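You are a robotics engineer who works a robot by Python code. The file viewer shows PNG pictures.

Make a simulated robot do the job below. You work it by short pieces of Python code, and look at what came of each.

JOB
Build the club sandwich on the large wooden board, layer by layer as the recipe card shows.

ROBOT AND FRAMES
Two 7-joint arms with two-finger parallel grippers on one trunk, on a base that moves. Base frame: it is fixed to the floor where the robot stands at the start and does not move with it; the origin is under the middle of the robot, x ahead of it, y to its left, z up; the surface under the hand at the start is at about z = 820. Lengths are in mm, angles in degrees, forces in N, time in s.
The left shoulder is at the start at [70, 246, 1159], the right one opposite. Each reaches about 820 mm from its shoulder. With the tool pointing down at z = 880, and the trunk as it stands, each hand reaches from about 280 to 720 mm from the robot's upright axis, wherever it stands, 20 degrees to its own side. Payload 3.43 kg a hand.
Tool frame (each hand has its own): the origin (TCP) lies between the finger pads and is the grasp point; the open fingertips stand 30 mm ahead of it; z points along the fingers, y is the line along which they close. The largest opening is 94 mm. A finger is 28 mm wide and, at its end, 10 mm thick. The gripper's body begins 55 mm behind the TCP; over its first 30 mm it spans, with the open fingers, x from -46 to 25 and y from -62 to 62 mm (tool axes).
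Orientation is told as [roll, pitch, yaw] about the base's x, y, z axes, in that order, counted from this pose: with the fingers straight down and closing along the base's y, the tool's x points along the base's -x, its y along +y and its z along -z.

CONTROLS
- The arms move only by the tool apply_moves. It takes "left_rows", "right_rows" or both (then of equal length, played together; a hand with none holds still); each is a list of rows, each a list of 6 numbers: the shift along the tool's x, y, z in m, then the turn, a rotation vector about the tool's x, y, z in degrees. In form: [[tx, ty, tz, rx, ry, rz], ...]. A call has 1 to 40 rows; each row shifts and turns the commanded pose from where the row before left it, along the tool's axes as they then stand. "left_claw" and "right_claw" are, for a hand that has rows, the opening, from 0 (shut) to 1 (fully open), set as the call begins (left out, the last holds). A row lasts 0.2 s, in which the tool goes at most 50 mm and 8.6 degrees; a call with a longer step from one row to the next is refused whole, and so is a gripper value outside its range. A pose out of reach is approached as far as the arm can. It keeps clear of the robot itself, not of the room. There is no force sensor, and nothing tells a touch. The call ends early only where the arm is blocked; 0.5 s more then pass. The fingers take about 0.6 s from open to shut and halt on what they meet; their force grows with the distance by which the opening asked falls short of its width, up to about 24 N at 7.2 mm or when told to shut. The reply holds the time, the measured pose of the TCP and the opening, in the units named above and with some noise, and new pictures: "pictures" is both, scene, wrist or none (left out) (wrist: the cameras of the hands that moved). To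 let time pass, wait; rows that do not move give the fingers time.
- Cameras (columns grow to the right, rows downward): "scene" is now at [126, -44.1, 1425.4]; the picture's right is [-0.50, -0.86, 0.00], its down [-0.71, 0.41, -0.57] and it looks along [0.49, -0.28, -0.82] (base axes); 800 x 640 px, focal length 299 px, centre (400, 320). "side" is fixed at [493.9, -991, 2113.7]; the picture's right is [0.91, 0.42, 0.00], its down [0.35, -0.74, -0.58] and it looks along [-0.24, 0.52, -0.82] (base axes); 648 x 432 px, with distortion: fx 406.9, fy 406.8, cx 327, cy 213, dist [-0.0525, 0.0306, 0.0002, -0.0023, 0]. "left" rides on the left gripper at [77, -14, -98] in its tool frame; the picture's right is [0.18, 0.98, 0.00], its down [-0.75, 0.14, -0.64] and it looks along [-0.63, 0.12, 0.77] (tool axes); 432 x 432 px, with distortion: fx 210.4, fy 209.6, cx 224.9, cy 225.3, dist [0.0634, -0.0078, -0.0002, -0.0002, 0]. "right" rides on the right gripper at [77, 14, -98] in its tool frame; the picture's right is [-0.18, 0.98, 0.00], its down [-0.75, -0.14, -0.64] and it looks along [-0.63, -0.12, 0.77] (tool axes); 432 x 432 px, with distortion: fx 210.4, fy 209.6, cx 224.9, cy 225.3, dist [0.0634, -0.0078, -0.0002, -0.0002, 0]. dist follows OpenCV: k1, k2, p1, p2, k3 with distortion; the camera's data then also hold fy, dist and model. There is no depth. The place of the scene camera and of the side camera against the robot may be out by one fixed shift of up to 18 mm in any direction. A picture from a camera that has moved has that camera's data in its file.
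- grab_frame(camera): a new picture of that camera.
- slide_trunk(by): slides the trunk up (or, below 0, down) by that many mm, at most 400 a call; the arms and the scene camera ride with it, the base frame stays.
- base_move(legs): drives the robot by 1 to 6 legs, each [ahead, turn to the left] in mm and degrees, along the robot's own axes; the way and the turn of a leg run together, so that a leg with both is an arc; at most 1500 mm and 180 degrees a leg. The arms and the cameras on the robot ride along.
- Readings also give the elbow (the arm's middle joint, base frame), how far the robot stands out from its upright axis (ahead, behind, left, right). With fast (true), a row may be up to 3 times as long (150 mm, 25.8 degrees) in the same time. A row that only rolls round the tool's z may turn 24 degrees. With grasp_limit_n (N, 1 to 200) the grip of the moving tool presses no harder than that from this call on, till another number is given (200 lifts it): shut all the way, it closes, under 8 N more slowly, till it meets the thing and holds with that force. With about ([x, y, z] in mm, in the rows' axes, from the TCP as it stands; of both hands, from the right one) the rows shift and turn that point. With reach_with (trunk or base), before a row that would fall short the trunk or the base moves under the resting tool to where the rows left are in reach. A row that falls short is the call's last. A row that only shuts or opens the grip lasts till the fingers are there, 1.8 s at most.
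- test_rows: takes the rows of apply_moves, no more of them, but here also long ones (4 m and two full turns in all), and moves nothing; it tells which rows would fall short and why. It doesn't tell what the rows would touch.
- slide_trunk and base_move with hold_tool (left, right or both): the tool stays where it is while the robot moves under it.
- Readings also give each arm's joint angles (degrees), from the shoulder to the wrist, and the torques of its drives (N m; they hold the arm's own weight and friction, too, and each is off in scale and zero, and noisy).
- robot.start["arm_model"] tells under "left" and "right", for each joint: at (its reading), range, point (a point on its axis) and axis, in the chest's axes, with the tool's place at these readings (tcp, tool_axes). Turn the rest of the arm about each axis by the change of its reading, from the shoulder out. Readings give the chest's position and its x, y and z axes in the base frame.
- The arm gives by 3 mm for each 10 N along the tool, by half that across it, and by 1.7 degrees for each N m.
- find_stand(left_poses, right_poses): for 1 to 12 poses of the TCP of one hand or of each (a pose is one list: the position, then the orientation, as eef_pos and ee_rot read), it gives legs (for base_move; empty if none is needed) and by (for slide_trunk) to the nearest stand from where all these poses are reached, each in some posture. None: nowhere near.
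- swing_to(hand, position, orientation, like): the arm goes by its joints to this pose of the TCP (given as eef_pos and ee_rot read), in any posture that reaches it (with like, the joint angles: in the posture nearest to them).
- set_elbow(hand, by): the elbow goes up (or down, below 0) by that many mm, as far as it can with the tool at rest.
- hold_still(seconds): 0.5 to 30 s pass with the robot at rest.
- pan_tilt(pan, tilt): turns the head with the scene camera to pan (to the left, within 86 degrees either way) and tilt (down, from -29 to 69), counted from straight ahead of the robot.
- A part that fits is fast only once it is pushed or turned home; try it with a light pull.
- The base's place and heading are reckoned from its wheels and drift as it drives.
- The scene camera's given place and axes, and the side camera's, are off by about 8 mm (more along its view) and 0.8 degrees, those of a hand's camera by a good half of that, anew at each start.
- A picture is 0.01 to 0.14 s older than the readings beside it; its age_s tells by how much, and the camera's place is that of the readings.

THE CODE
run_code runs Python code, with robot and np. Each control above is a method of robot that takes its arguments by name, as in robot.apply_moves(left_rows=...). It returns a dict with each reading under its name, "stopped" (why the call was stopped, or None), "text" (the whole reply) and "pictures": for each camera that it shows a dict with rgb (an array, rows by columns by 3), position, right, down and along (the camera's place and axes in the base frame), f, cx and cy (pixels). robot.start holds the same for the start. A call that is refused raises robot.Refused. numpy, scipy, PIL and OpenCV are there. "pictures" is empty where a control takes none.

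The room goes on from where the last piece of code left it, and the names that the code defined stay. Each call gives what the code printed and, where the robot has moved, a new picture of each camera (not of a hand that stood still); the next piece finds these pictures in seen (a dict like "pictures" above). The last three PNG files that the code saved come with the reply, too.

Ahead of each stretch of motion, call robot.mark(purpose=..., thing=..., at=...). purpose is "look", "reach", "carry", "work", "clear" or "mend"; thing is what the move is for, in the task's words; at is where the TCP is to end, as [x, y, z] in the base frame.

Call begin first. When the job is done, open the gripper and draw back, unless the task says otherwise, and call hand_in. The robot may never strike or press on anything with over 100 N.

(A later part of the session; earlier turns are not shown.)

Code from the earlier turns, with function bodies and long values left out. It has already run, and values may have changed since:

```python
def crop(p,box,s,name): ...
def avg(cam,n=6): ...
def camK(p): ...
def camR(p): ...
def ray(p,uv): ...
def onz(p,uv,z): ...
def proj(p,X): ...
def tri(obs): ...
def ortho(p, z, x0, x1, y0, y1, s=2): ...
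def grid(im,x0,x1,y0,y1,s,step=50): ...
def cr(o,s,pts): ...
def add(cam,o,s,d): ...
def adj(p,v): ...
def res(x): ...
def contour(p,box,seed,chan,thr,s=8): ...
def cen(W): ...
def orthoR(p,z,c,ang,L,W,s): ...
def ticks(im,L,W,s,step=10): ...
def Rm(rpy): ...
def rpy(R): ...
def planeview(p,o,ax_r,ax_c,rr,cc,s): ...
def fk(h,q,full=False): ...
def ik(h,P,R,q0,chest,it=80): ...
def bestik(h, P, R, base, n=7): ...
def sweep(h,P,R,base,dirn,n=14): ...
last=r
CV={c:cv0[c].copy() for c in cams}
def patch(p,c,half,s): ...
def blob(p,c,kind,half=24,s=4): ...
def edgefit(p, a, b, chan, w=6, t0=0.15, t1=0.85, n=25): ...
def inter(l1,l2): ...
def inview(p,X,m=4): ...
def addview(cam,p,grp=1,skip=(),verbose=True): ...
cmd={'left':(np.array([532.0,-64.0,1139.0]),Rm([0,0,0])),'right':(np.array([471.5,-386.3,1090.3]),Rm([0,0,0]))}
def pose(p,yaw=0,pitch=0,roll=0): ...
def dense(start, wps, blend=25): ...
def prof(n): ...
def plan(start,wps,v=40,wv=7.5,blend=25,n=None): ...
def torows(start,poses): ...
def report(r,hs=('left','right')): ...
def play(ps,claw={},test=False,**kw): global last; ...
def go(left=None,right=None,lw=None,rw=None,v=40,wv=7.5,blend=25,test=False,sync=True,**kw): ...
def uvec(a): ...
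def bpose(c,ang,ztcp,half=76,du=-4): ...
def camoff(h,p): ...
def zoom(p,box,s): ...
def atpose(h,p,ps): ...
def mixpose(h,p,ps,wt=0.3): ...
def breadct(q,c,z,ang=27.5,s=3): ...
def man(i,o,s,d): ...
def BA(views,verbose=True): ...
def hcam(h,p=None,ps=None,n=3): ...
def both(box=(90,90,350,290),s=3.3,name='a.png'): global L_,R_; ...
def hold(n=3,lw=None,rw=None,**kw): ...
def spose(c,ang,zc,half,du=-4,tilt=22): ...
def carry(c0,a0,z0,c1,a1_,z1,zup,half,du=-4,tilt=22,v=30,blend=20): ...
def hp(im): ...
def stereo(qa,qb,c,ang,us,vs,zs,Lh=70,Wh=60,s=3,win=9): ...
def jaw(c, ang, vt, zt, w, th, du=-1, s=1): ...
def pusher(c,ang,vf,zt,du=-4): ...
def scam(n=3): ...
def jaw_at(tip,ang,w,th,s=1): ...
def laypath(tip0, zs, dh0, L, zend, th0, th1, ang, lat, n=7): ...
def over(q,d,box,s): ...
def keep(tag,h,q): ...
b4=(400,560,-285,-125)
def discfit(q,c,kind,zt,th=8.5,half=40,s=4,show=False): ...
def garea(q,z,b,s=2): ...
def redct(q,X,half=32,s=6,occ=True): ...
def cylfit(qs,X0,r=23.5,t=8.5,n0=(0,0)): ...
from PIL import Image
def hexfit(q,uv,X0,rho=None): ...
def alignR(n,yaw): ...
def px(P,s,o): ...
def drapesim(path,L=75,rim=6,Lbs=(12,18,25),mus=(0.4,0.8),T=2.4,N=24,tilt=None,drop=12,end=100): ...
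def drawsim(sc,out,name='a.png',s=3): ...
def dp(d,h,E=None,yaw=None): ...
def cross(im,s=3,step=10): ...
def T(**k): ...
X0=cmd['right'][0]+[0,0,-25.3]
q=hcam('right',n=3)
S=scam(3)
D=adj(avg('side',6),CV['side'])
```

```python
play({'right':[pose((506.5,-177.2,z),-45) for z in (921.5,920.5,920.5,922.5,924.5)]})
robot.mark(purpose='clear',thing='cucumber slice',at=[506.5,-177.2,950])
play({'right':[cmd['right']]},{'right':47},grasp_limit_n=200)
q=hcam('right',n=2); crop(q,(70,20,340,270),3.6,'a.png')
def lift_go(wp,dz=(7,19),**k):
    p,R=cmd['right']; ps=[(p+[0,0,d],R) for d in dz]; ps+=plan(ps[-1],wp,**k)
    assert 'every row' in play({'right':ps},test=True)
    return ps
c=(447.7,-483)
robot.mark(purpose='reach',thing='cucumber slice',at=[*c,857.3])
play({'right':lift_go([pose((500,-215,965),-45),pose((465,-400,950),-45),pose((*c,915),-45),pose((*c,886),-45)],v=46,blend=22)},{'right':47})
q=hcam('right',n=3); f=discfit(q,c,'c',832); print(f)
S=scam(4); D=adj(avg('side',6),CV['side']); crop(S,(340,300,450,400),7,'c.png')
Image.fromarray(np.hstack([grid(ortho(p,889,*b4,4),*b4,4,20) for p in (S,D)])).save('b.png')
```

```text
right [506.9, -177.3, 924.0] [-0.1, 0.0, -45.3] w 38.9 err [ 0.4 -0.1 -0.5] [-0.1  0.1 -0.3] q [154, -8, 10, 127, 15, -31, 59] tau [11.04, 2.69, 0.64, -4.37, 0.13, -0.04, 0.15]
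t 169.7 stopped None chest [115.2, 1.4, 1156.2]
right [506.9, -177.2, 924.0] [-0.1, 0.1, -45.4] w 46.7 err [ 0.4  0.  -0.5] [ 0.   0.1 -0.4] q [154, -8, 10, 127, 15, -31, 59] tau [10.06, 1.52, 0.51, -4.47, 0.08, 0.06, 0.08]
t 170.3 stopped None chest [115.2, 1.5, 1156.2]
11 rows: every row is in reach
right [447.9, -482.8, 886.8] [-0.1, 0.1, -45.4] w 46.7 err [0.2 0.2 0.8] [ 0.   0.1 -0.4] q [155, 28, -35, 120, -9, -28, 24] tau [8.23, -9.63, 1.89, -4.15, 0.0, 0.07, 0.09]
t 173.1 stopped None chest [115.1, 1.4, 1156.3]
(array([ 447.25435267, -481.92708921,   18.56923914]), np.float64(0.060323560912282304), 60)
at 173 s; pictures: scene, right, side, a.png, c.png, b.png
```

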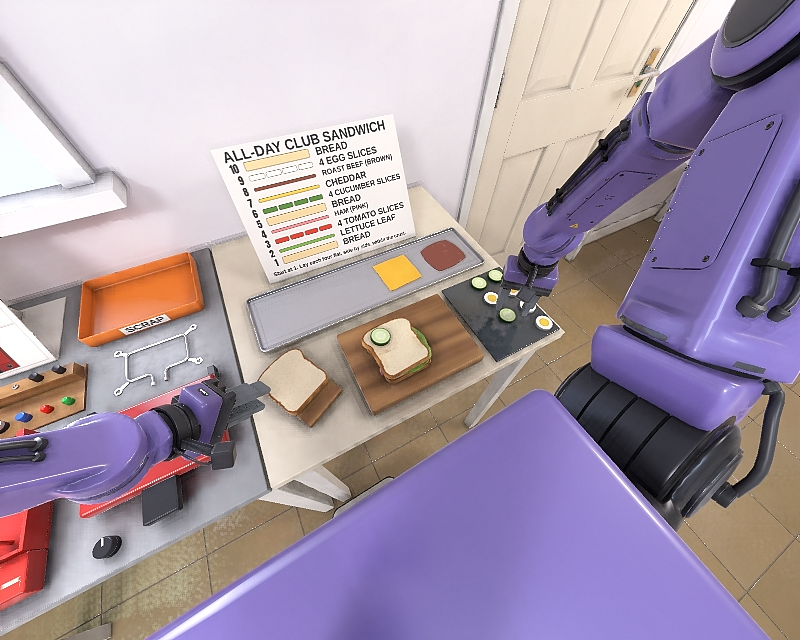

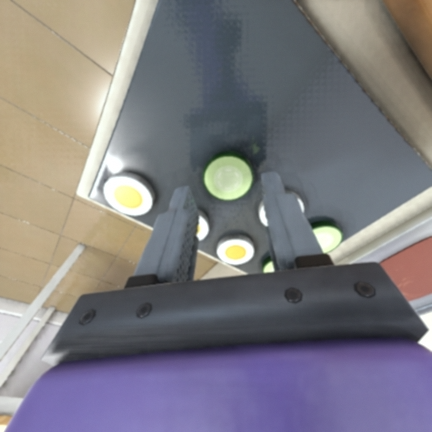

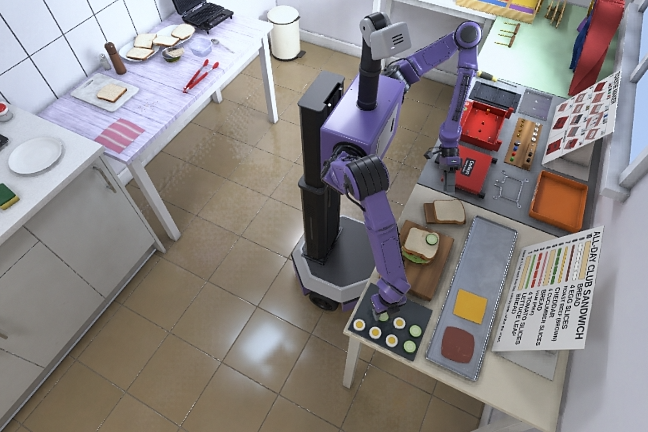

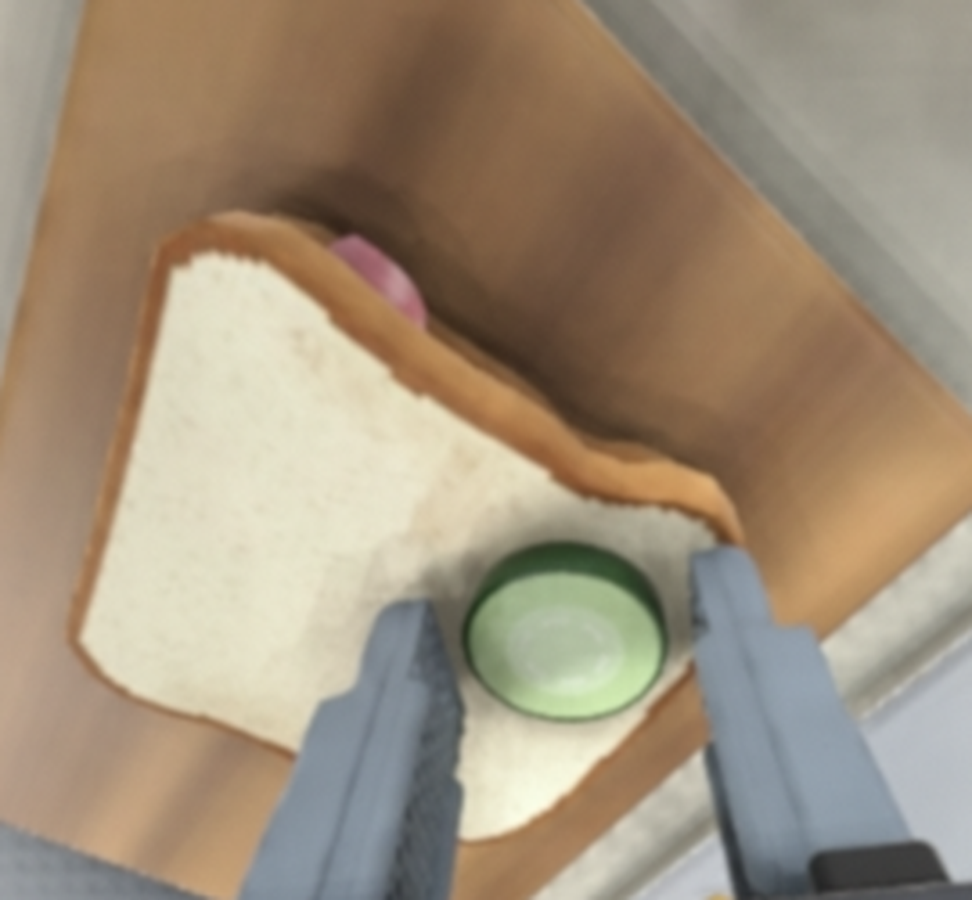

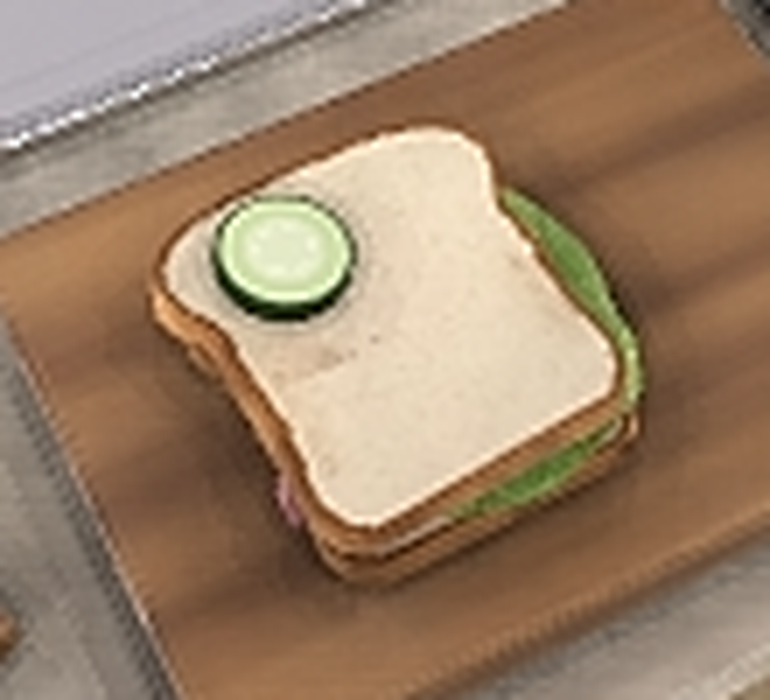

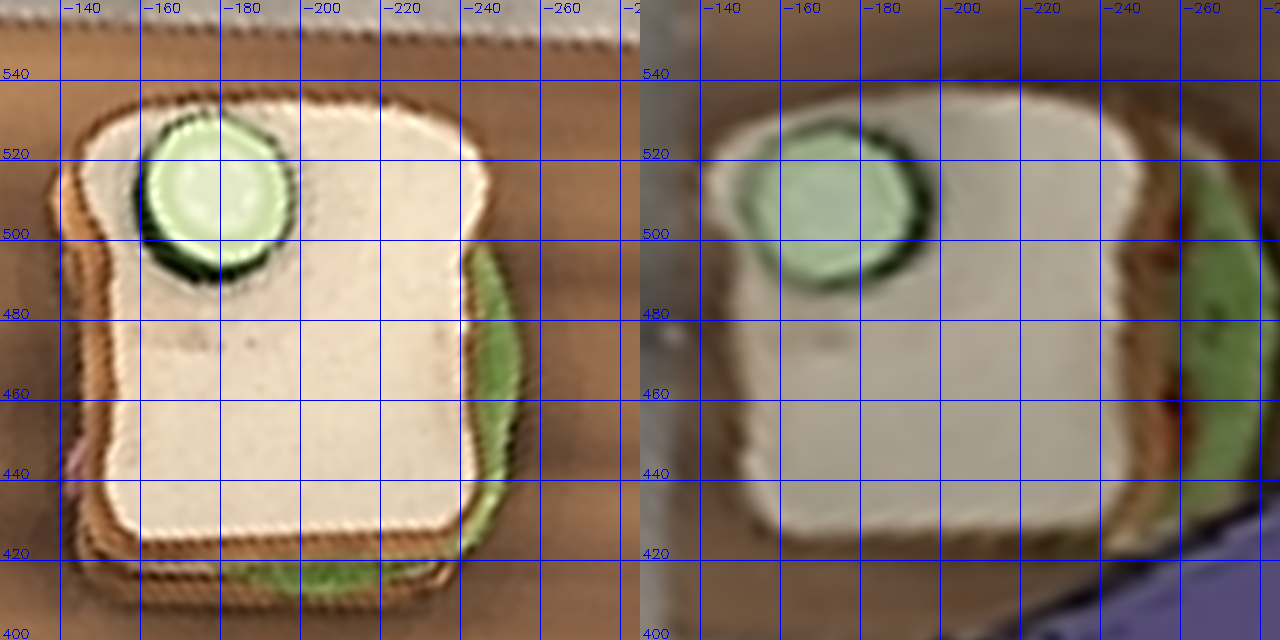

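```python
def pick(pk,yaw,lo=36,hi=43,z=857.2):
    go(right=[pose((*pk,z),yaw)],v=18)
    play({'right':[cmd['right']]},{'right':0},grasp_limit_n=4)
    assert lo<last['right_grip_width']<hi
def carry(pk,yaw0,pl,yaw1,zc,zend,thing):
    robot.mark(purpose='carry',thing=thing,at=[*pl,zend])
    mid=(max(470,0.35*pk[0]+0.65*pl[0]),-315)
    wp=[pose((*pk,zc-30),yaw0),pose((*mid,zc),(yaw0+yaw1)/2),pose((*pl,zc),yaw1),pose((*pl,zend+9),yaw1)]
    ps=plan(cmd['right'],wp,v=42,blend=22)+[pose((*pl,zend+3.5),yaw1),pose((*pl,zend),yaw1)]
    assert 'every row' in play({'right':ps},test=True)
    play({'right':ps})
pk=f[0][:2]; pick(pk,-45)
carry(pk,-45,(458.5,-221.3),-45,962,922.3,'cucumber slice')
q=hcam('right',n=2); crop(q,(70,20,340,270),3.6,'a.png')
X0=cmd['right'][0]+[0,0,-25.3]; print(discfit(q,X0[:2],'c',X0[2]))
```

```text
right [446.7, -482.9, 856.5] [-0.1, 0.1, -45.4] w 46.7 err [-0.6 -1.  -0.7] [ 0.   0.1 -0.4] q [150, 30, -33, 119, -10, -24, 23] tau [8.51, -8.5, 1.63, -3.72, -0.03, 0.1, 0.07]
t 173.8 stopped None chest [115.5, 0.9, 1156.3]
right [446.4, -482.6, 856.6] [-0.1, 0.0, -45.4] w 39.0 err [-0.9 -0.7 -0.6] [-0.1  0.1 -0.4] q [150, 30, -33, 119, -10, -24, 23] tau [8.97, -9.01, 1.73, -3.97, 0.1, -0.06, 0.13]
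t 174.8 stopped None chest [115.2, 1.3, 1156.3]
12 rows: every row is in reach
right [460.4, -220.9, 924.6] [-0.1, 0.1, -45.4] w 39.0 err [1.9 0.4 2.3] [ 0.   0.1 -0.4] q [159, -4, 4, 138, 12, -25, 52] tau [8.97, 0.56, 0.94, -3.94, 0.06, 0.11, 0.08]
t 177.6 stopped None chest [115.3, 1.6, 1156.1]
(array([ 458.50954886, -221.51767021,   18.28870738]), np.float64(0.09764448238249201), 60)
at 178 s; pictures: scene, right, side, a.png
```

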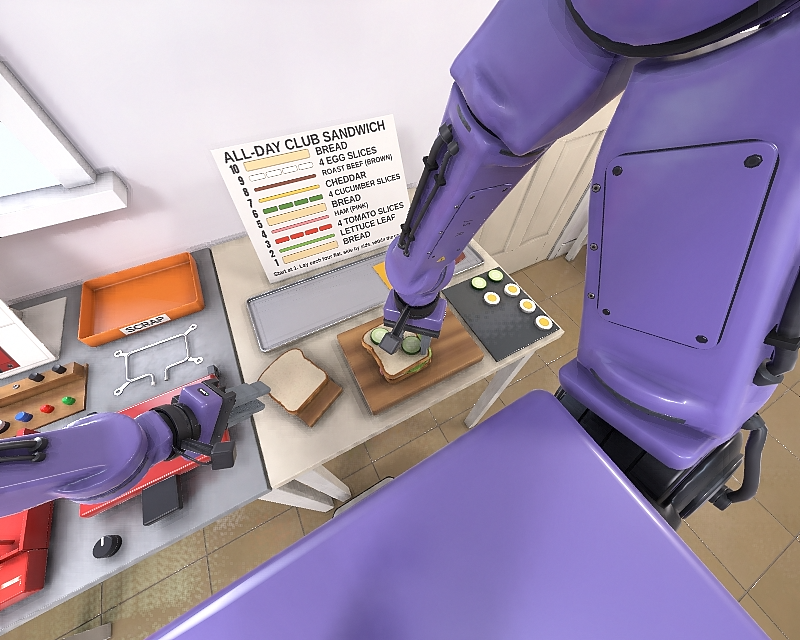

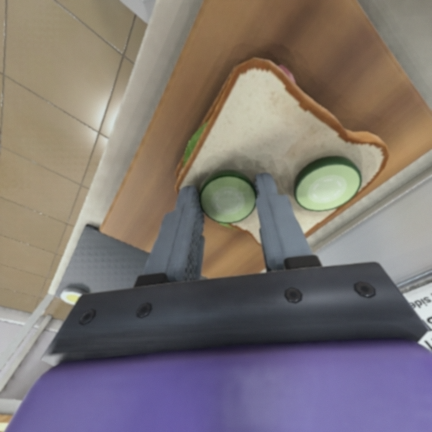

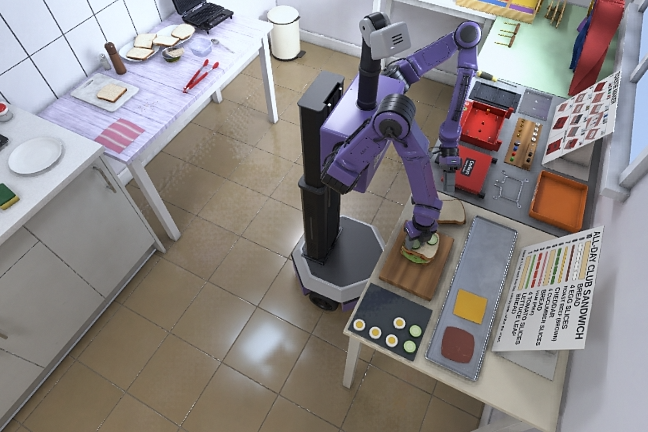

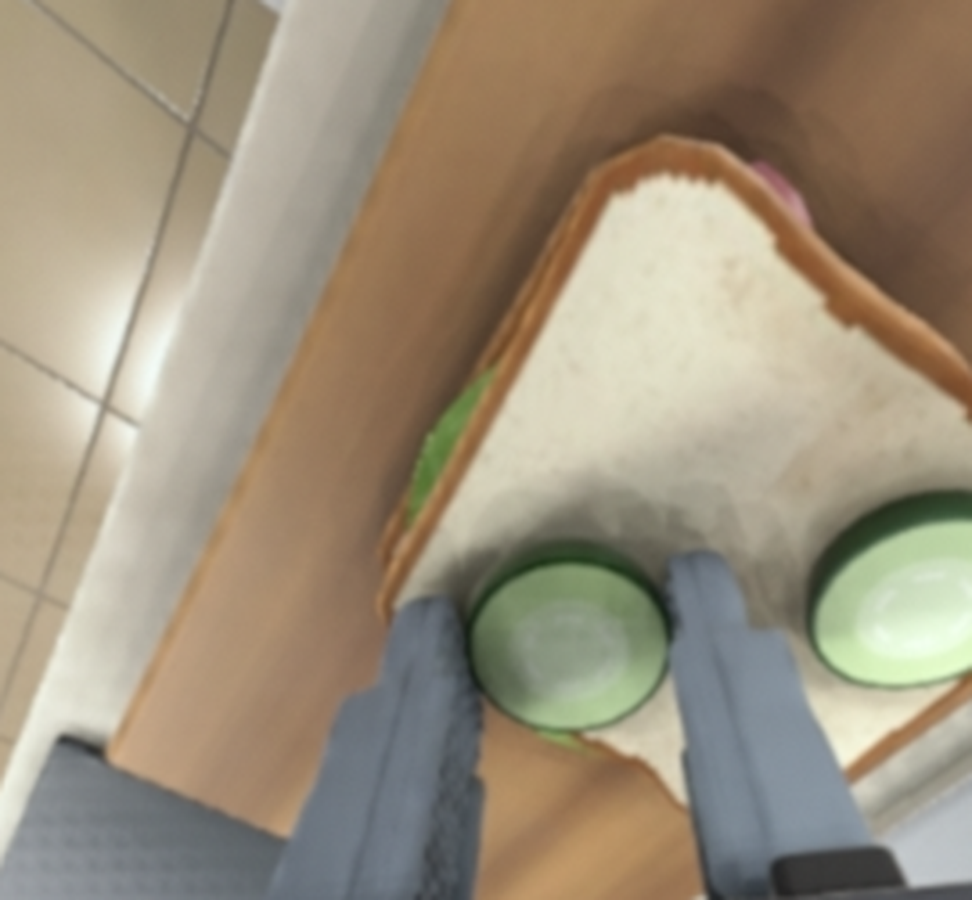

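```python
play({'right':[pose((457.3,-221.0,920.8),-45)]*2})
robot.mark(purpose='clear',thing='cucumber slice',at=[457.3,-221,945])
play({'right':[cmd['right']]},{'right':47},grasp_limit_n=200)
ux=uvec(-45)[0][:2]
c=np.array([560,-486.3])
robot.mark(purpose='reach',thing='cucumber slice',at=[*(c+3*ux),857.3])
play({'right':lift_go([pose((470,-255,962),-45),pose((540,-430,945),-45),pose((*(c+3*ux),915),-45),pose((*(c+3*ux),886),-45)],v=46,blend=22)},{'right':47})
q=hcam('right',n=3); f=discfit(q,c,'c',832); print(f)
S=scam(4); D=adj(avg('side',6),CV['side']); crop(q,(100,90,340,290),3.5,'a.png')
for c_ in [(509,-177),(458,-221)]: print(discfit(S,c_,'c',897.5))
Image.fromarray(np.hstack([grid(ortho(p,889,*b4,4),*b4,4,20) for p in (S,D)])).save('b.png')
```

```text
right [459.2, -220.3, 920.1] [-0.1, 0.1, -45.4] w 39.0 err [ 1.9  0.7 -0.7] [ 0.   0.1 -0.4] q [159, -4, 4, 138, 12, -24, 52] tau [8.71, 0.03, 0.98, -3.51, 0.02, 0.15, 0.07]
t 178.2 stopped None chest [115.4, 1.4, 1156.1]
right [458.1, -220.5, 920.9] [-0.1, 0.1, -45.4] w 47.1 err [0.8 0.5 0.1] [ 0.   0.1 -0.4] q [159, -4, 4, 138, 12, -24, 52] tau [8.64, 0.97, 0.71, -3.92, 0.07, 0.08, 0.09]
t 178.7 stopped None chest [115.3, 1.4, 1156.1]
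11 rows: every row is in reach
right [562.8, -487.9, 886.2] [-0.1, 0.1, -45.4] w 47.1 err [0.7 0.5 0.2] [ 0.   0.1 -0.4] q [140, 28, -20, 98, -1, -42, 32] tau [12.25, -8.02, 1.88, -5.05, 0.0, 0.11, 0.05]
t 181.5 stopped None chest [115.1, 1.4, 1156.2]
(array([ 560.19054936, -484.79747949,   18.48112262]), np.float64(0.08762949424492916), 60)
(array([ 508.21142377, -177.23954067,   17.30902132]), np.float64(0.8043059399759542), 59)
(array([ 457.30712011, -218.48362157,   18.01642034]), np.float64(0.20590393445235478), 59)
at 181 s; pictures: scene, right, side, a.png, b.png
```

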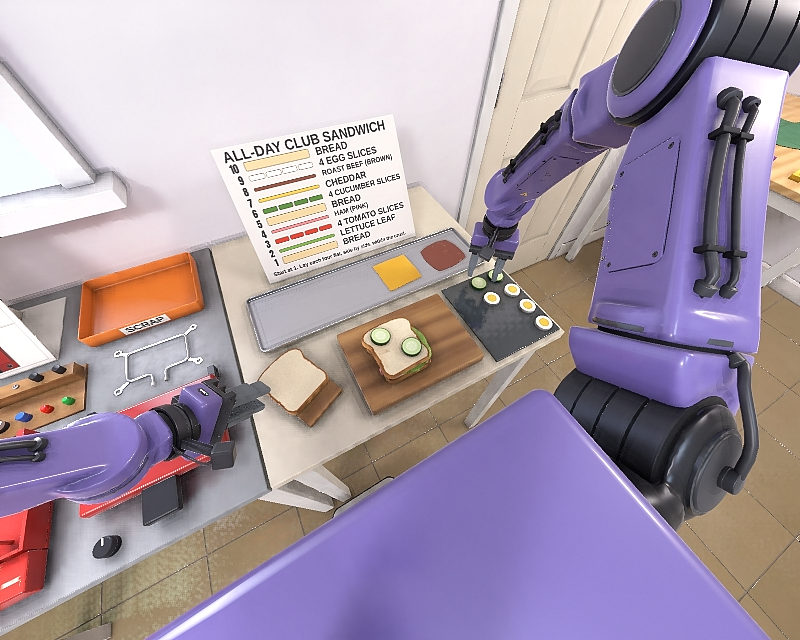

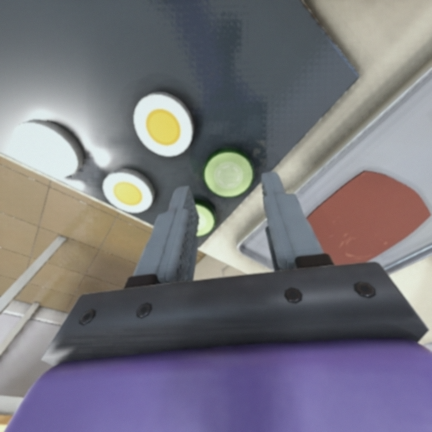

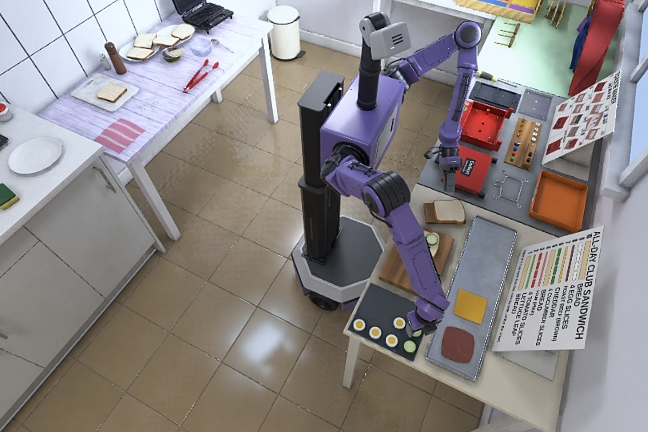

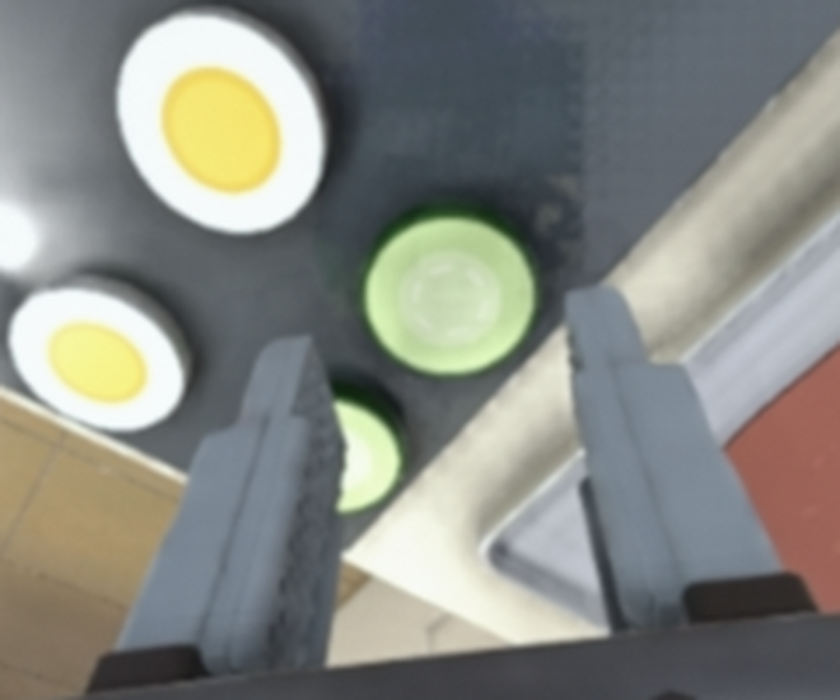

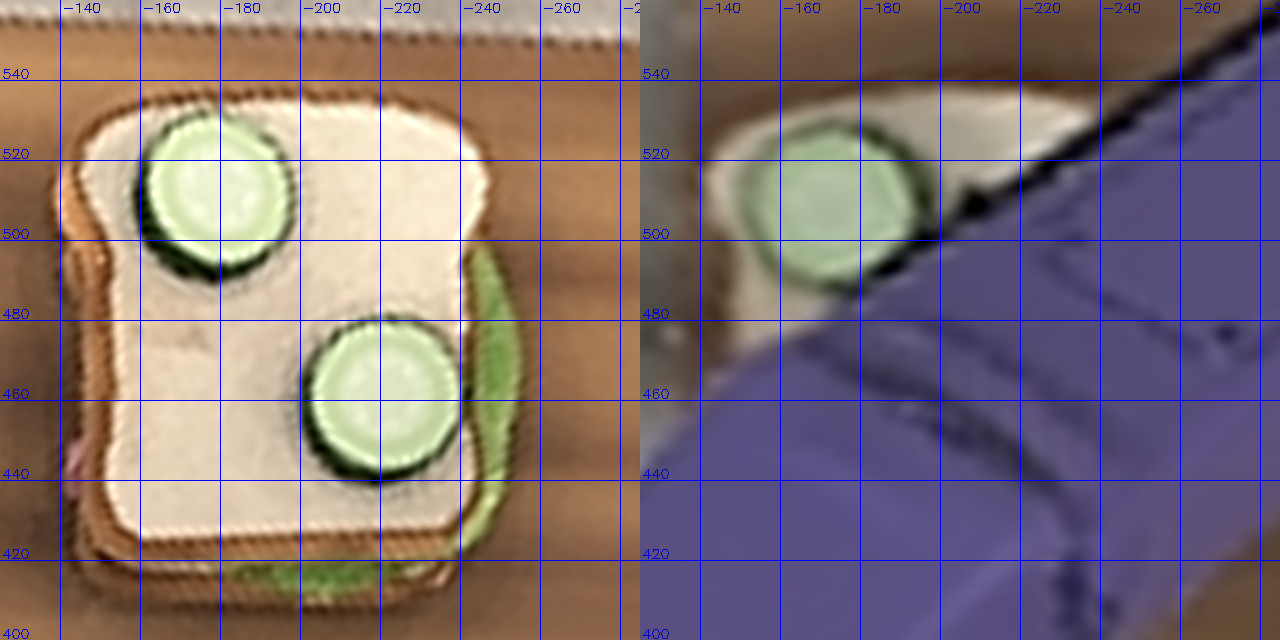

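```python
pk=f[0][:2]+3*ux; pick(pk,-45)
pl=np.array([507.3,-220.6])+3*ux
carry(pk,-45,pl,-45,960,922.3,'cucumber slice')
q=hcam('right',n=2); crop(q,(70,20,340,270),3.6,'a.png')
robot.mark(purpose='clear',thing='cucumber slice',at=[*pl,945])
play({'right':[cmd['right']]},{'right':46},grasp_limit_n=200)
c=np.array([559,-541.])
robot.mark(purpose='reach',thing='cucumber slice',at=[*(c-3*ux),857.3])
play({'right':lift_go([pose((515,-260,962),-45),pose((550,-480,940),-45),pose((*(c-3*ux),912),-45),pose((*(c-3*ux),886),-45)],v=46,blend=22)},{'right':47})
q=hcam('right',n=3); f=discfit(q,c,'c',832); print(f)
S=scam(4); crop(q,(100,90,340,290),3.5,'c.png')
for c_ in [(509,-177),(458,-221),(508,-220)]: print(discfit(S,c_,'c',897.5))
Image.fromarray(grid(ortho(S,889,*b4,4),*b4,4,20)).save('b.png')
```

```text
right [561.5, -487.4, 857.3] [-0.1, 0.1, -45.4] w 47.1 err [-0.8 -0.5  0.1] [ 0.   0.1 -0.4] q [136, 29, -19, 96, -1, -39, 31] tau [12.33, -6.86, 2.11, -4.83, 0.0, 0.14, 0.07]
t 182.3 stopped None chest [115.2, 1.3, 1156.2]
right [561.4, -487.3, 857.8] [-0.2, 0.1, -45.4] w 38.9 err [-0.9 -0.4  0.6] [-0.1  0.2 -0.4] q [136, 29, -19, 96, -1, -39, 31] tau [11.73, -7.39, 2.02, -4.85, 0.18, 0.0, 0.13]
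t 183.3 stopped None chest [115.0, 1.5, 1156.2]
12 rows: every row is in reach
right [510.8, -223.9, 923.2] [-0.1, 0.1, -45.4] w 38.9 err [ 1.4 -1.2  0.9] [ 0.   0.1 -0.4] q [154, -3, 3, 128, 11, -30, 54] tau [10.41, 0.82, 0.87, -4.04, 0.05, 0.13, 0.05]
t 186.2 stopped None chest [115.3, 1.4, 1156.7]
right [511.0, -224.0, 923.0] [-0.1, 0.1, -45.4] w 46.1 err [ 1.6 -1.3  0.7] [ 0.   0.1 -0.4] q [154, -3, 3, 128, 11, -30, 54] tau [10.41, 0.51, 0.9, -4.39, 0.11, 0.06, 0.09]
t 186.7 stopped None chest [115.3, 1.4, 1156.7]
12 rows: every row is in reach
right [556.8, -538.2, 885.0] [-0.2, 0.2, -45.4] w 47.3 err [-0.1  0.7 -1. ] [ 0.   0.3 -0.4] q [139, 34, -23, 91, 0, -46, 28] tau [12.48, -9.67, 1.73, -5.53, -0.01, 0.13, 0.07]
t 189.7 stopped None chest [115.1, 1.4, 1155.9]
(array([ 559.65215714, -540.22854553,   18.6175972 ]), np.float64(0.06820778044356679), 60)
(array([ 507.81803968, -178.03455397,   17.7970466 ]), np.float64(0.5357742560692973), 58)
(array([ 457.24681062, -218.50002345,   17.99780434]), np.float64(0.16195958384554032), 55)
(array([ 506.37208667, -219.29441957,   17.89978522]), np.float64(0.19870999456327532), 60)
at 190 s; pictures: scene, right, side, a.png, c.png, b.png
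```

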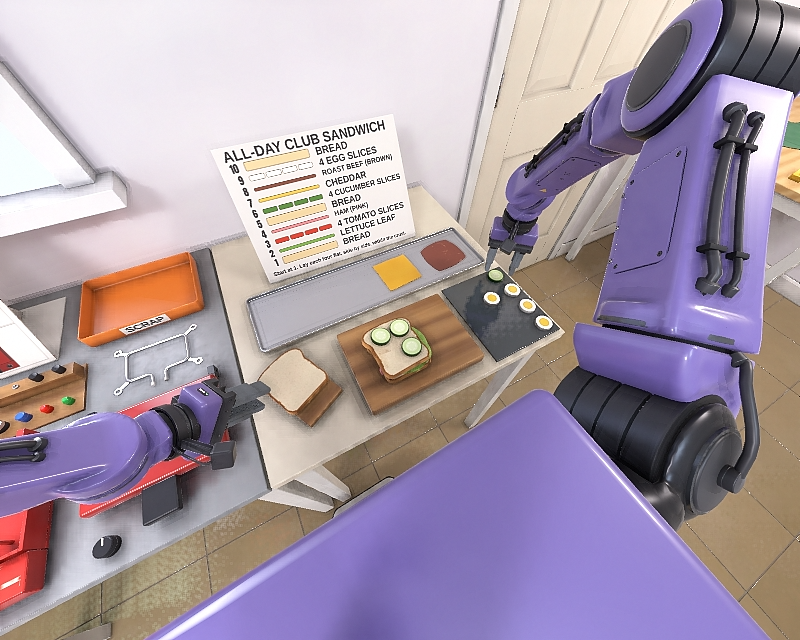

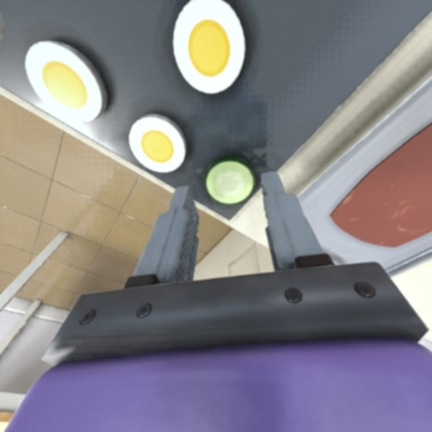

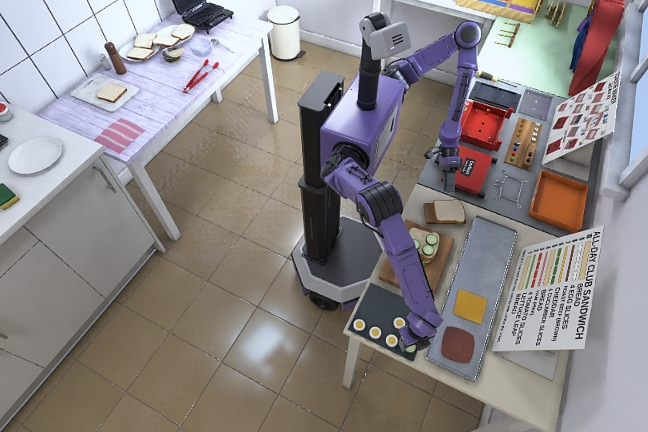

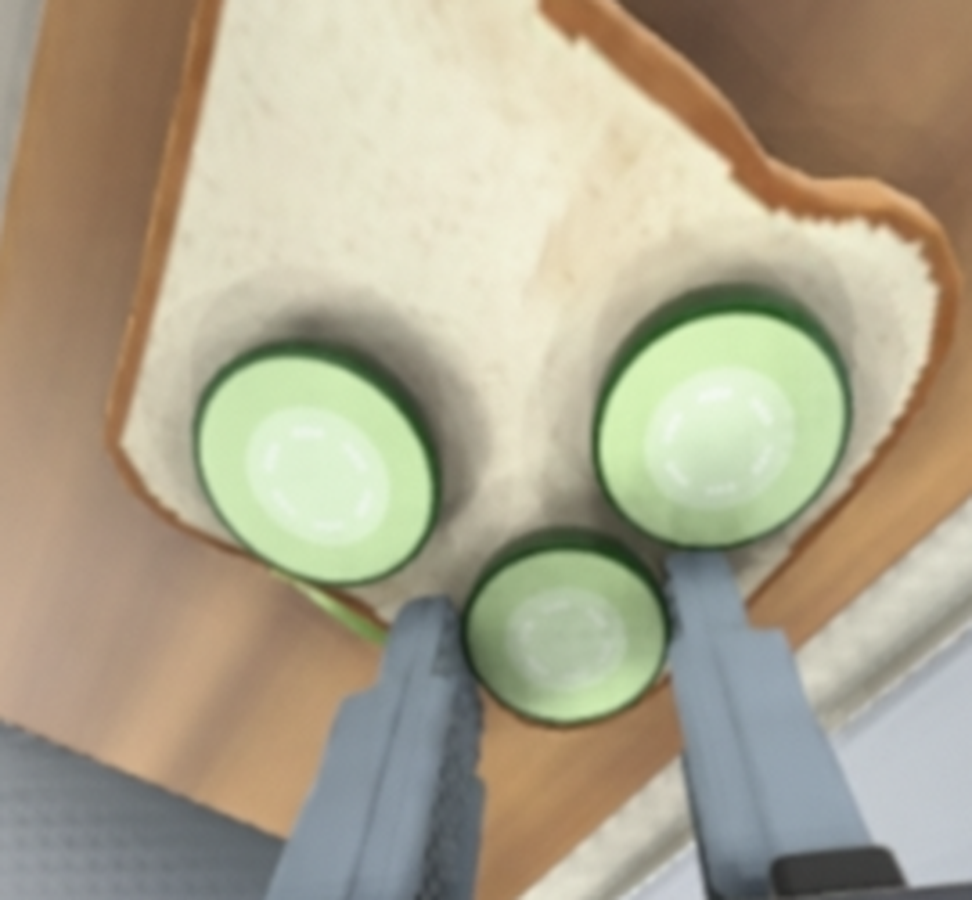

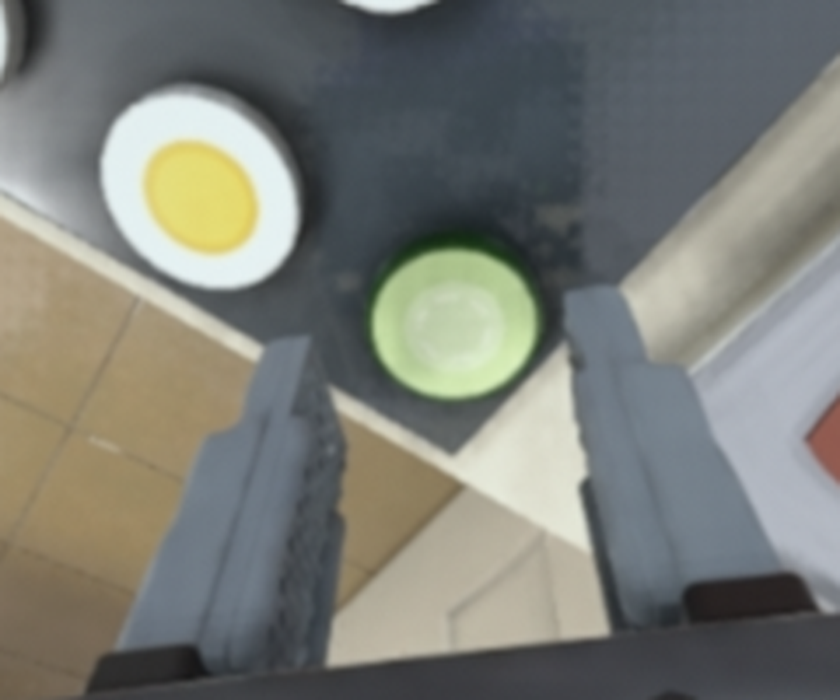

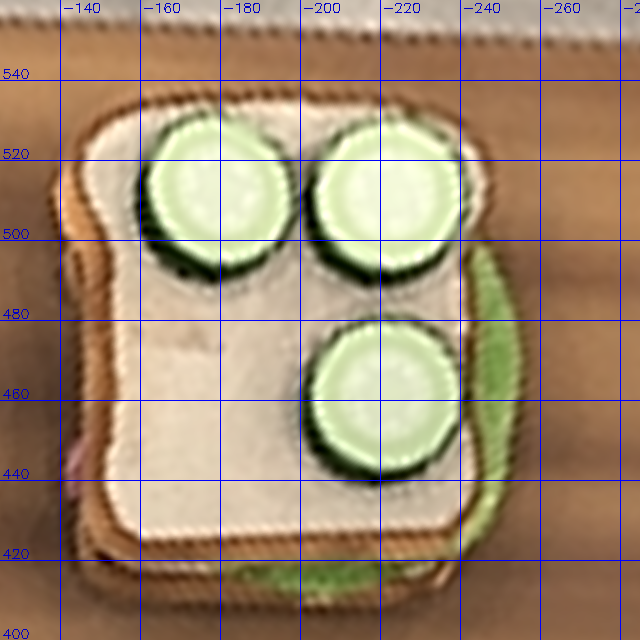

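```python
pk=f[0][:2]-3*ux; pick(pk,-45)
pl=np.array([455.8,-176.3])-3*ux
carry(pk,-45,pl,-45,960,924,'cucumber slice')
play({'right':[pose((*pl,z),-45) for z in (921.5,920.3,922,923.5)]})
q=hcam('right',n=2); crop(q,(70,60,340,290),3.6,'a.png')
robot.mark(purpose='clear',thing='cucumber slice',at=[*pl,945])
play({'right':[cmd['right']]},{'right':46},grasp_limit_n=200)
pc=np.array([702,-361.])
robot.mark(purpose='reach',thing='cheddar',at=[*pc,854.6])
ps=lift_go([pose((490,-200,965),-40),pose((650,-330,945),-8),pose((*pc,908),0),pose((*pc,880),0)],v=46,blend=25)
play({'right':ps[:3]}) ; play({'right':ps[3:]},{'right':24})
q=hcam('right',n=4); S=scam(4)
bh=(630,780,-400,-250)
Image.fromarray(grid(ortho(q,823.6,*bh,5),*bh,5,step=20)).save('c.png')
for c_ in [(509,-177),(458,-221),(508,-220),(456,-176)]: print(discfit(S,c_,'c',897.5))
Image.fromarray(grid(ortho(S,889,*b4,4),*b4,4,20)).save('b.png')
```

```text
right [556.9, -538.1, 857.5] [-0.2, 0.2, -45.3] w 47.3 err [-0.6  0.   0.3] [ 0.   0.3 -0.3] q [135, 35, -21, 89, -1, -43, 26] tau [11.85, -8.12, 2.32, -5.98, -0.01, 0.09, 0.03]
t 190.4 stopped None chest [115.4, 1.0, 1155.9]
right [557.0, -538.0, 857.5] [-0.2, 0.2, -45.3] w 39.1 err [-0.5  0.1  0.3] [ 0.   0.3 -0.3] q [134, 35, -21, 89, -1, -43, 26] tau [12.49, -7.96, 2.32, -5.52, 0.09, 0.09, 0.1]
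t 191.4 stopped None chest [115.2, 1.3, 1155.9]
15 rows: every row is in reach
right [455.4, -174.1, 922.7] [-0.2, 0.2, -45.3] w 39.1 err [ 1.7  0.1 -1.3] [ 0.   0.3 -0.3] q [160, -8, 13, 138, 15, -25, 59] tau [8.46, 2.66, 0.71, -4.12, 0.06, 0.13, 0.08]
t 194.8 stopped None chest [115.2, 1.5, 1156.4]
right [455.6, -173.9, 922.4] [-0.2, 0.2, -45.3] w 39.1 err [ 1.9  0.3 -1.1] [ 0.   0.3 -0.3] q [160, -8, 13, 138, 15, -25, 59] tau [9.03, 2.91, 0.95, -3.88, 0.16, -0.05, 0.16]
t 196.0 stopped None chest [115.2, 1.4, 1156.4]
right [455.7, -173.8, 922.3] [-0.2, 0.2, -45.3] w 46.1 err [ 2.   0.4 -1.2] [ 0.   0.3 -0.3] q [160, -8, 13, 138, 15, -25, 59] tau [8.33, 1.96, 0.53, -3.84, 0.08, 0.02, 0.09]
t 196.6 stopped None chest [115.2, 1.4, 1156.4]
12 rows: every row is in reach
right [470.4, -188.0, 951.9] [0.0, 0.3, -42.9] w 46.1 err [-0.2 -1.8 -1.1] [ 0.2  0.2 -0.2] q [164, -6, 10, 135, 14, -33, 58] tau [9.12, 1.36, 0.89, -4.83, 0.15, 0.14, 0.11]
t 197.8 stopped None chest [115.1, 1.6, 1156.3]
right [702.2, -361.6, 880.3] [-0.3, 0.2, -0.3] w 24.2 err [ 0.2 -0.6  0.3] [-0.3  0.2 -0.3] q [121, 19, 4, 72, -2, -57, 13] tau [16.96, -3.69, 2.79, -6.17, -0.01, 0.08, 0.07]
t 200.1 stopped None chest [115.2, 1.4, 1156.4]
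(array([ 507.93710491, -177.32507803,   17.30132323]), np.float64(0.6211450012449582), 60)
(array([ 457.3161608 , -218.28120146,   18.10565725]), np.float64(0.14628815029158737), 58)
(array([ 506.48558487, -219.24313362,   17.97337308]), np.float64(0.1725001376292603), 60)
(array([ 455.70232971, -175.37957315,   18.10827684]), np.float64(0.32947728009747834), 60)
at 200 s; pictures: scene, right, side, a.png, c.png, b.png
```

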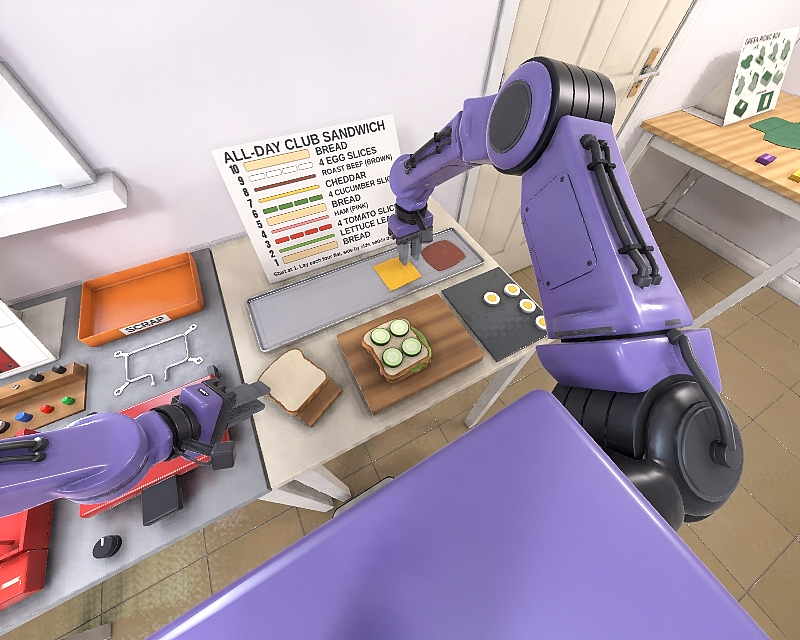

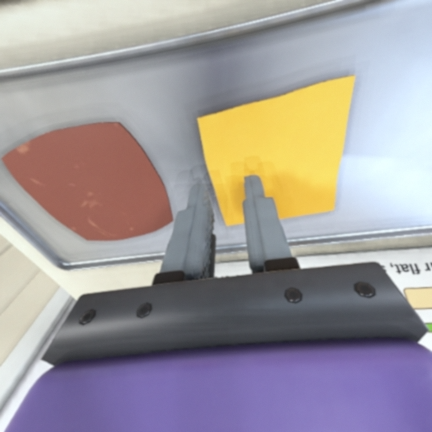

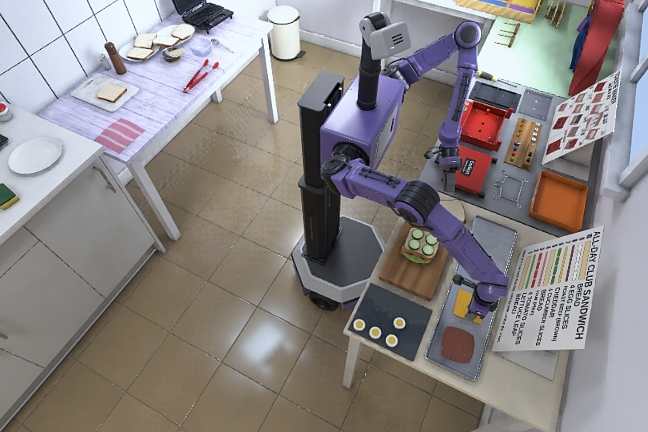

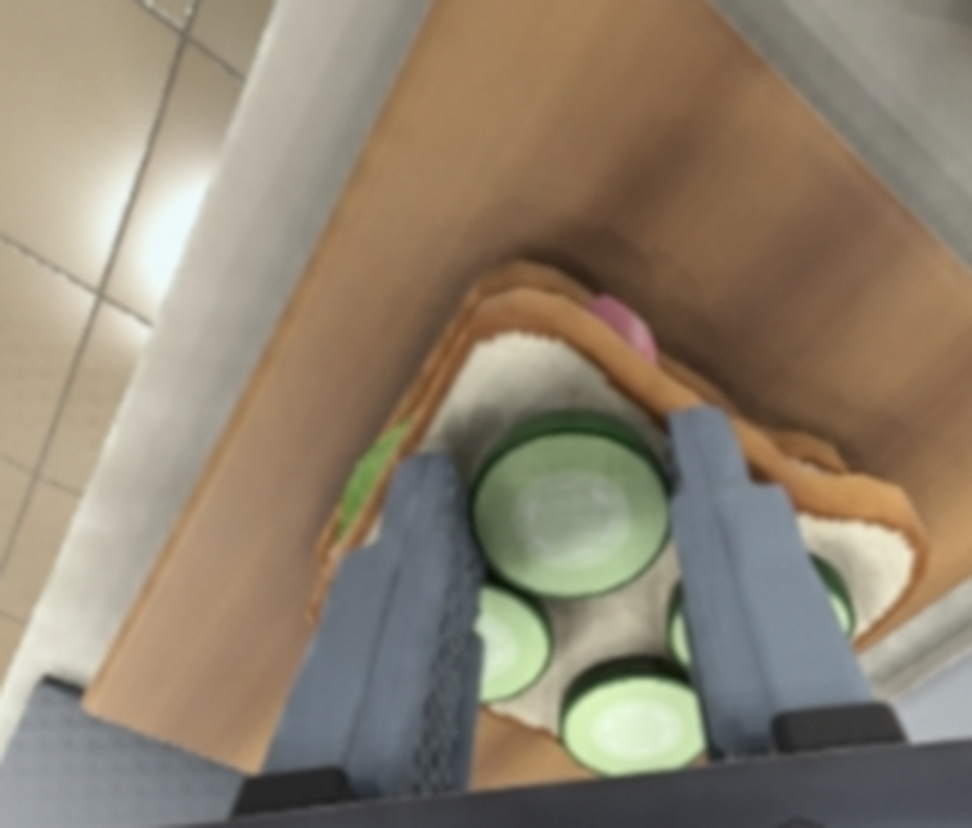

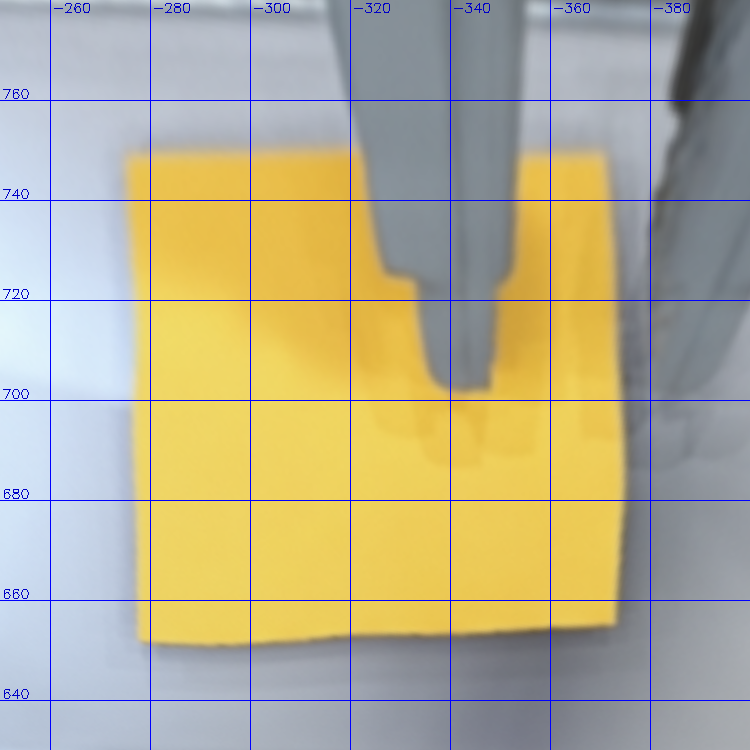

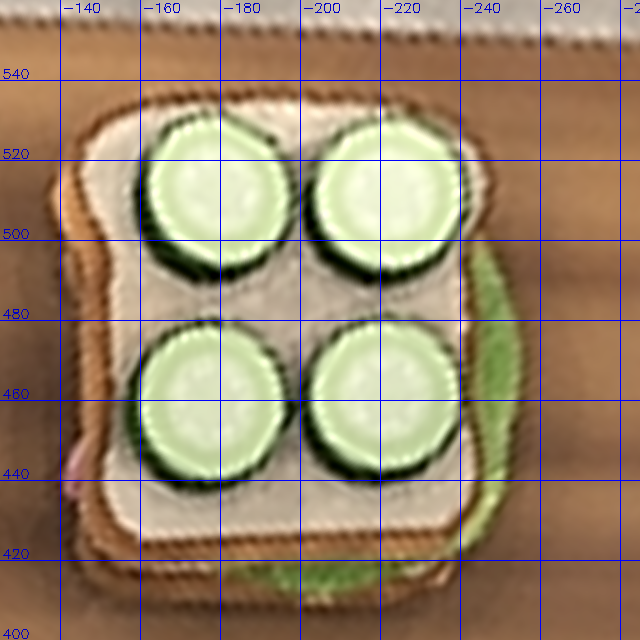

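```python
pc=np.array([700.3,-358.6])
go(right=[pose((*pc,854.7),1)],v=13)
q=hcam('right',n=2); crop(q,(150,100,310,260),5,'b.png')
play({'right':[cmd['right']]},{'right':10},grasp_limit_n=10)
q=hcam('right',n=3); crop(q,(150,60,390,260),4,'a.png')
```

```text
right [701.2, -360.1, 856.4] [0.1, 0.2, 0.7] w 24.4 err [ 0.9 -1.5  1.7] [ 0.1  0.2 -0.3] q [118, 19, 4, 72, -3, -54, 11] tau [16.01, -3.47, 2.82, -4.63, 0.16, 0.01, 0.11]
t 201.0 stopped None chest [114.5, 0.6, 1154.2]
right [701.4, -359.3, 856.2] [0.1, -0.1, 0.8] w 9.6 err [ 1.1 -0.7  1.5] [ 0.1 -0.1 -0.2] q [118, 19, 4, 72, -3, -54, 11] tau [15.67, -3.12, 2.5, -5.36, 0.06, 0.15, 0.11]
t 202.2 stopped None chest [114.8, 0.7, 1154.2]
at 202 s; pictures: scene, right, side, b.png, a.png
```

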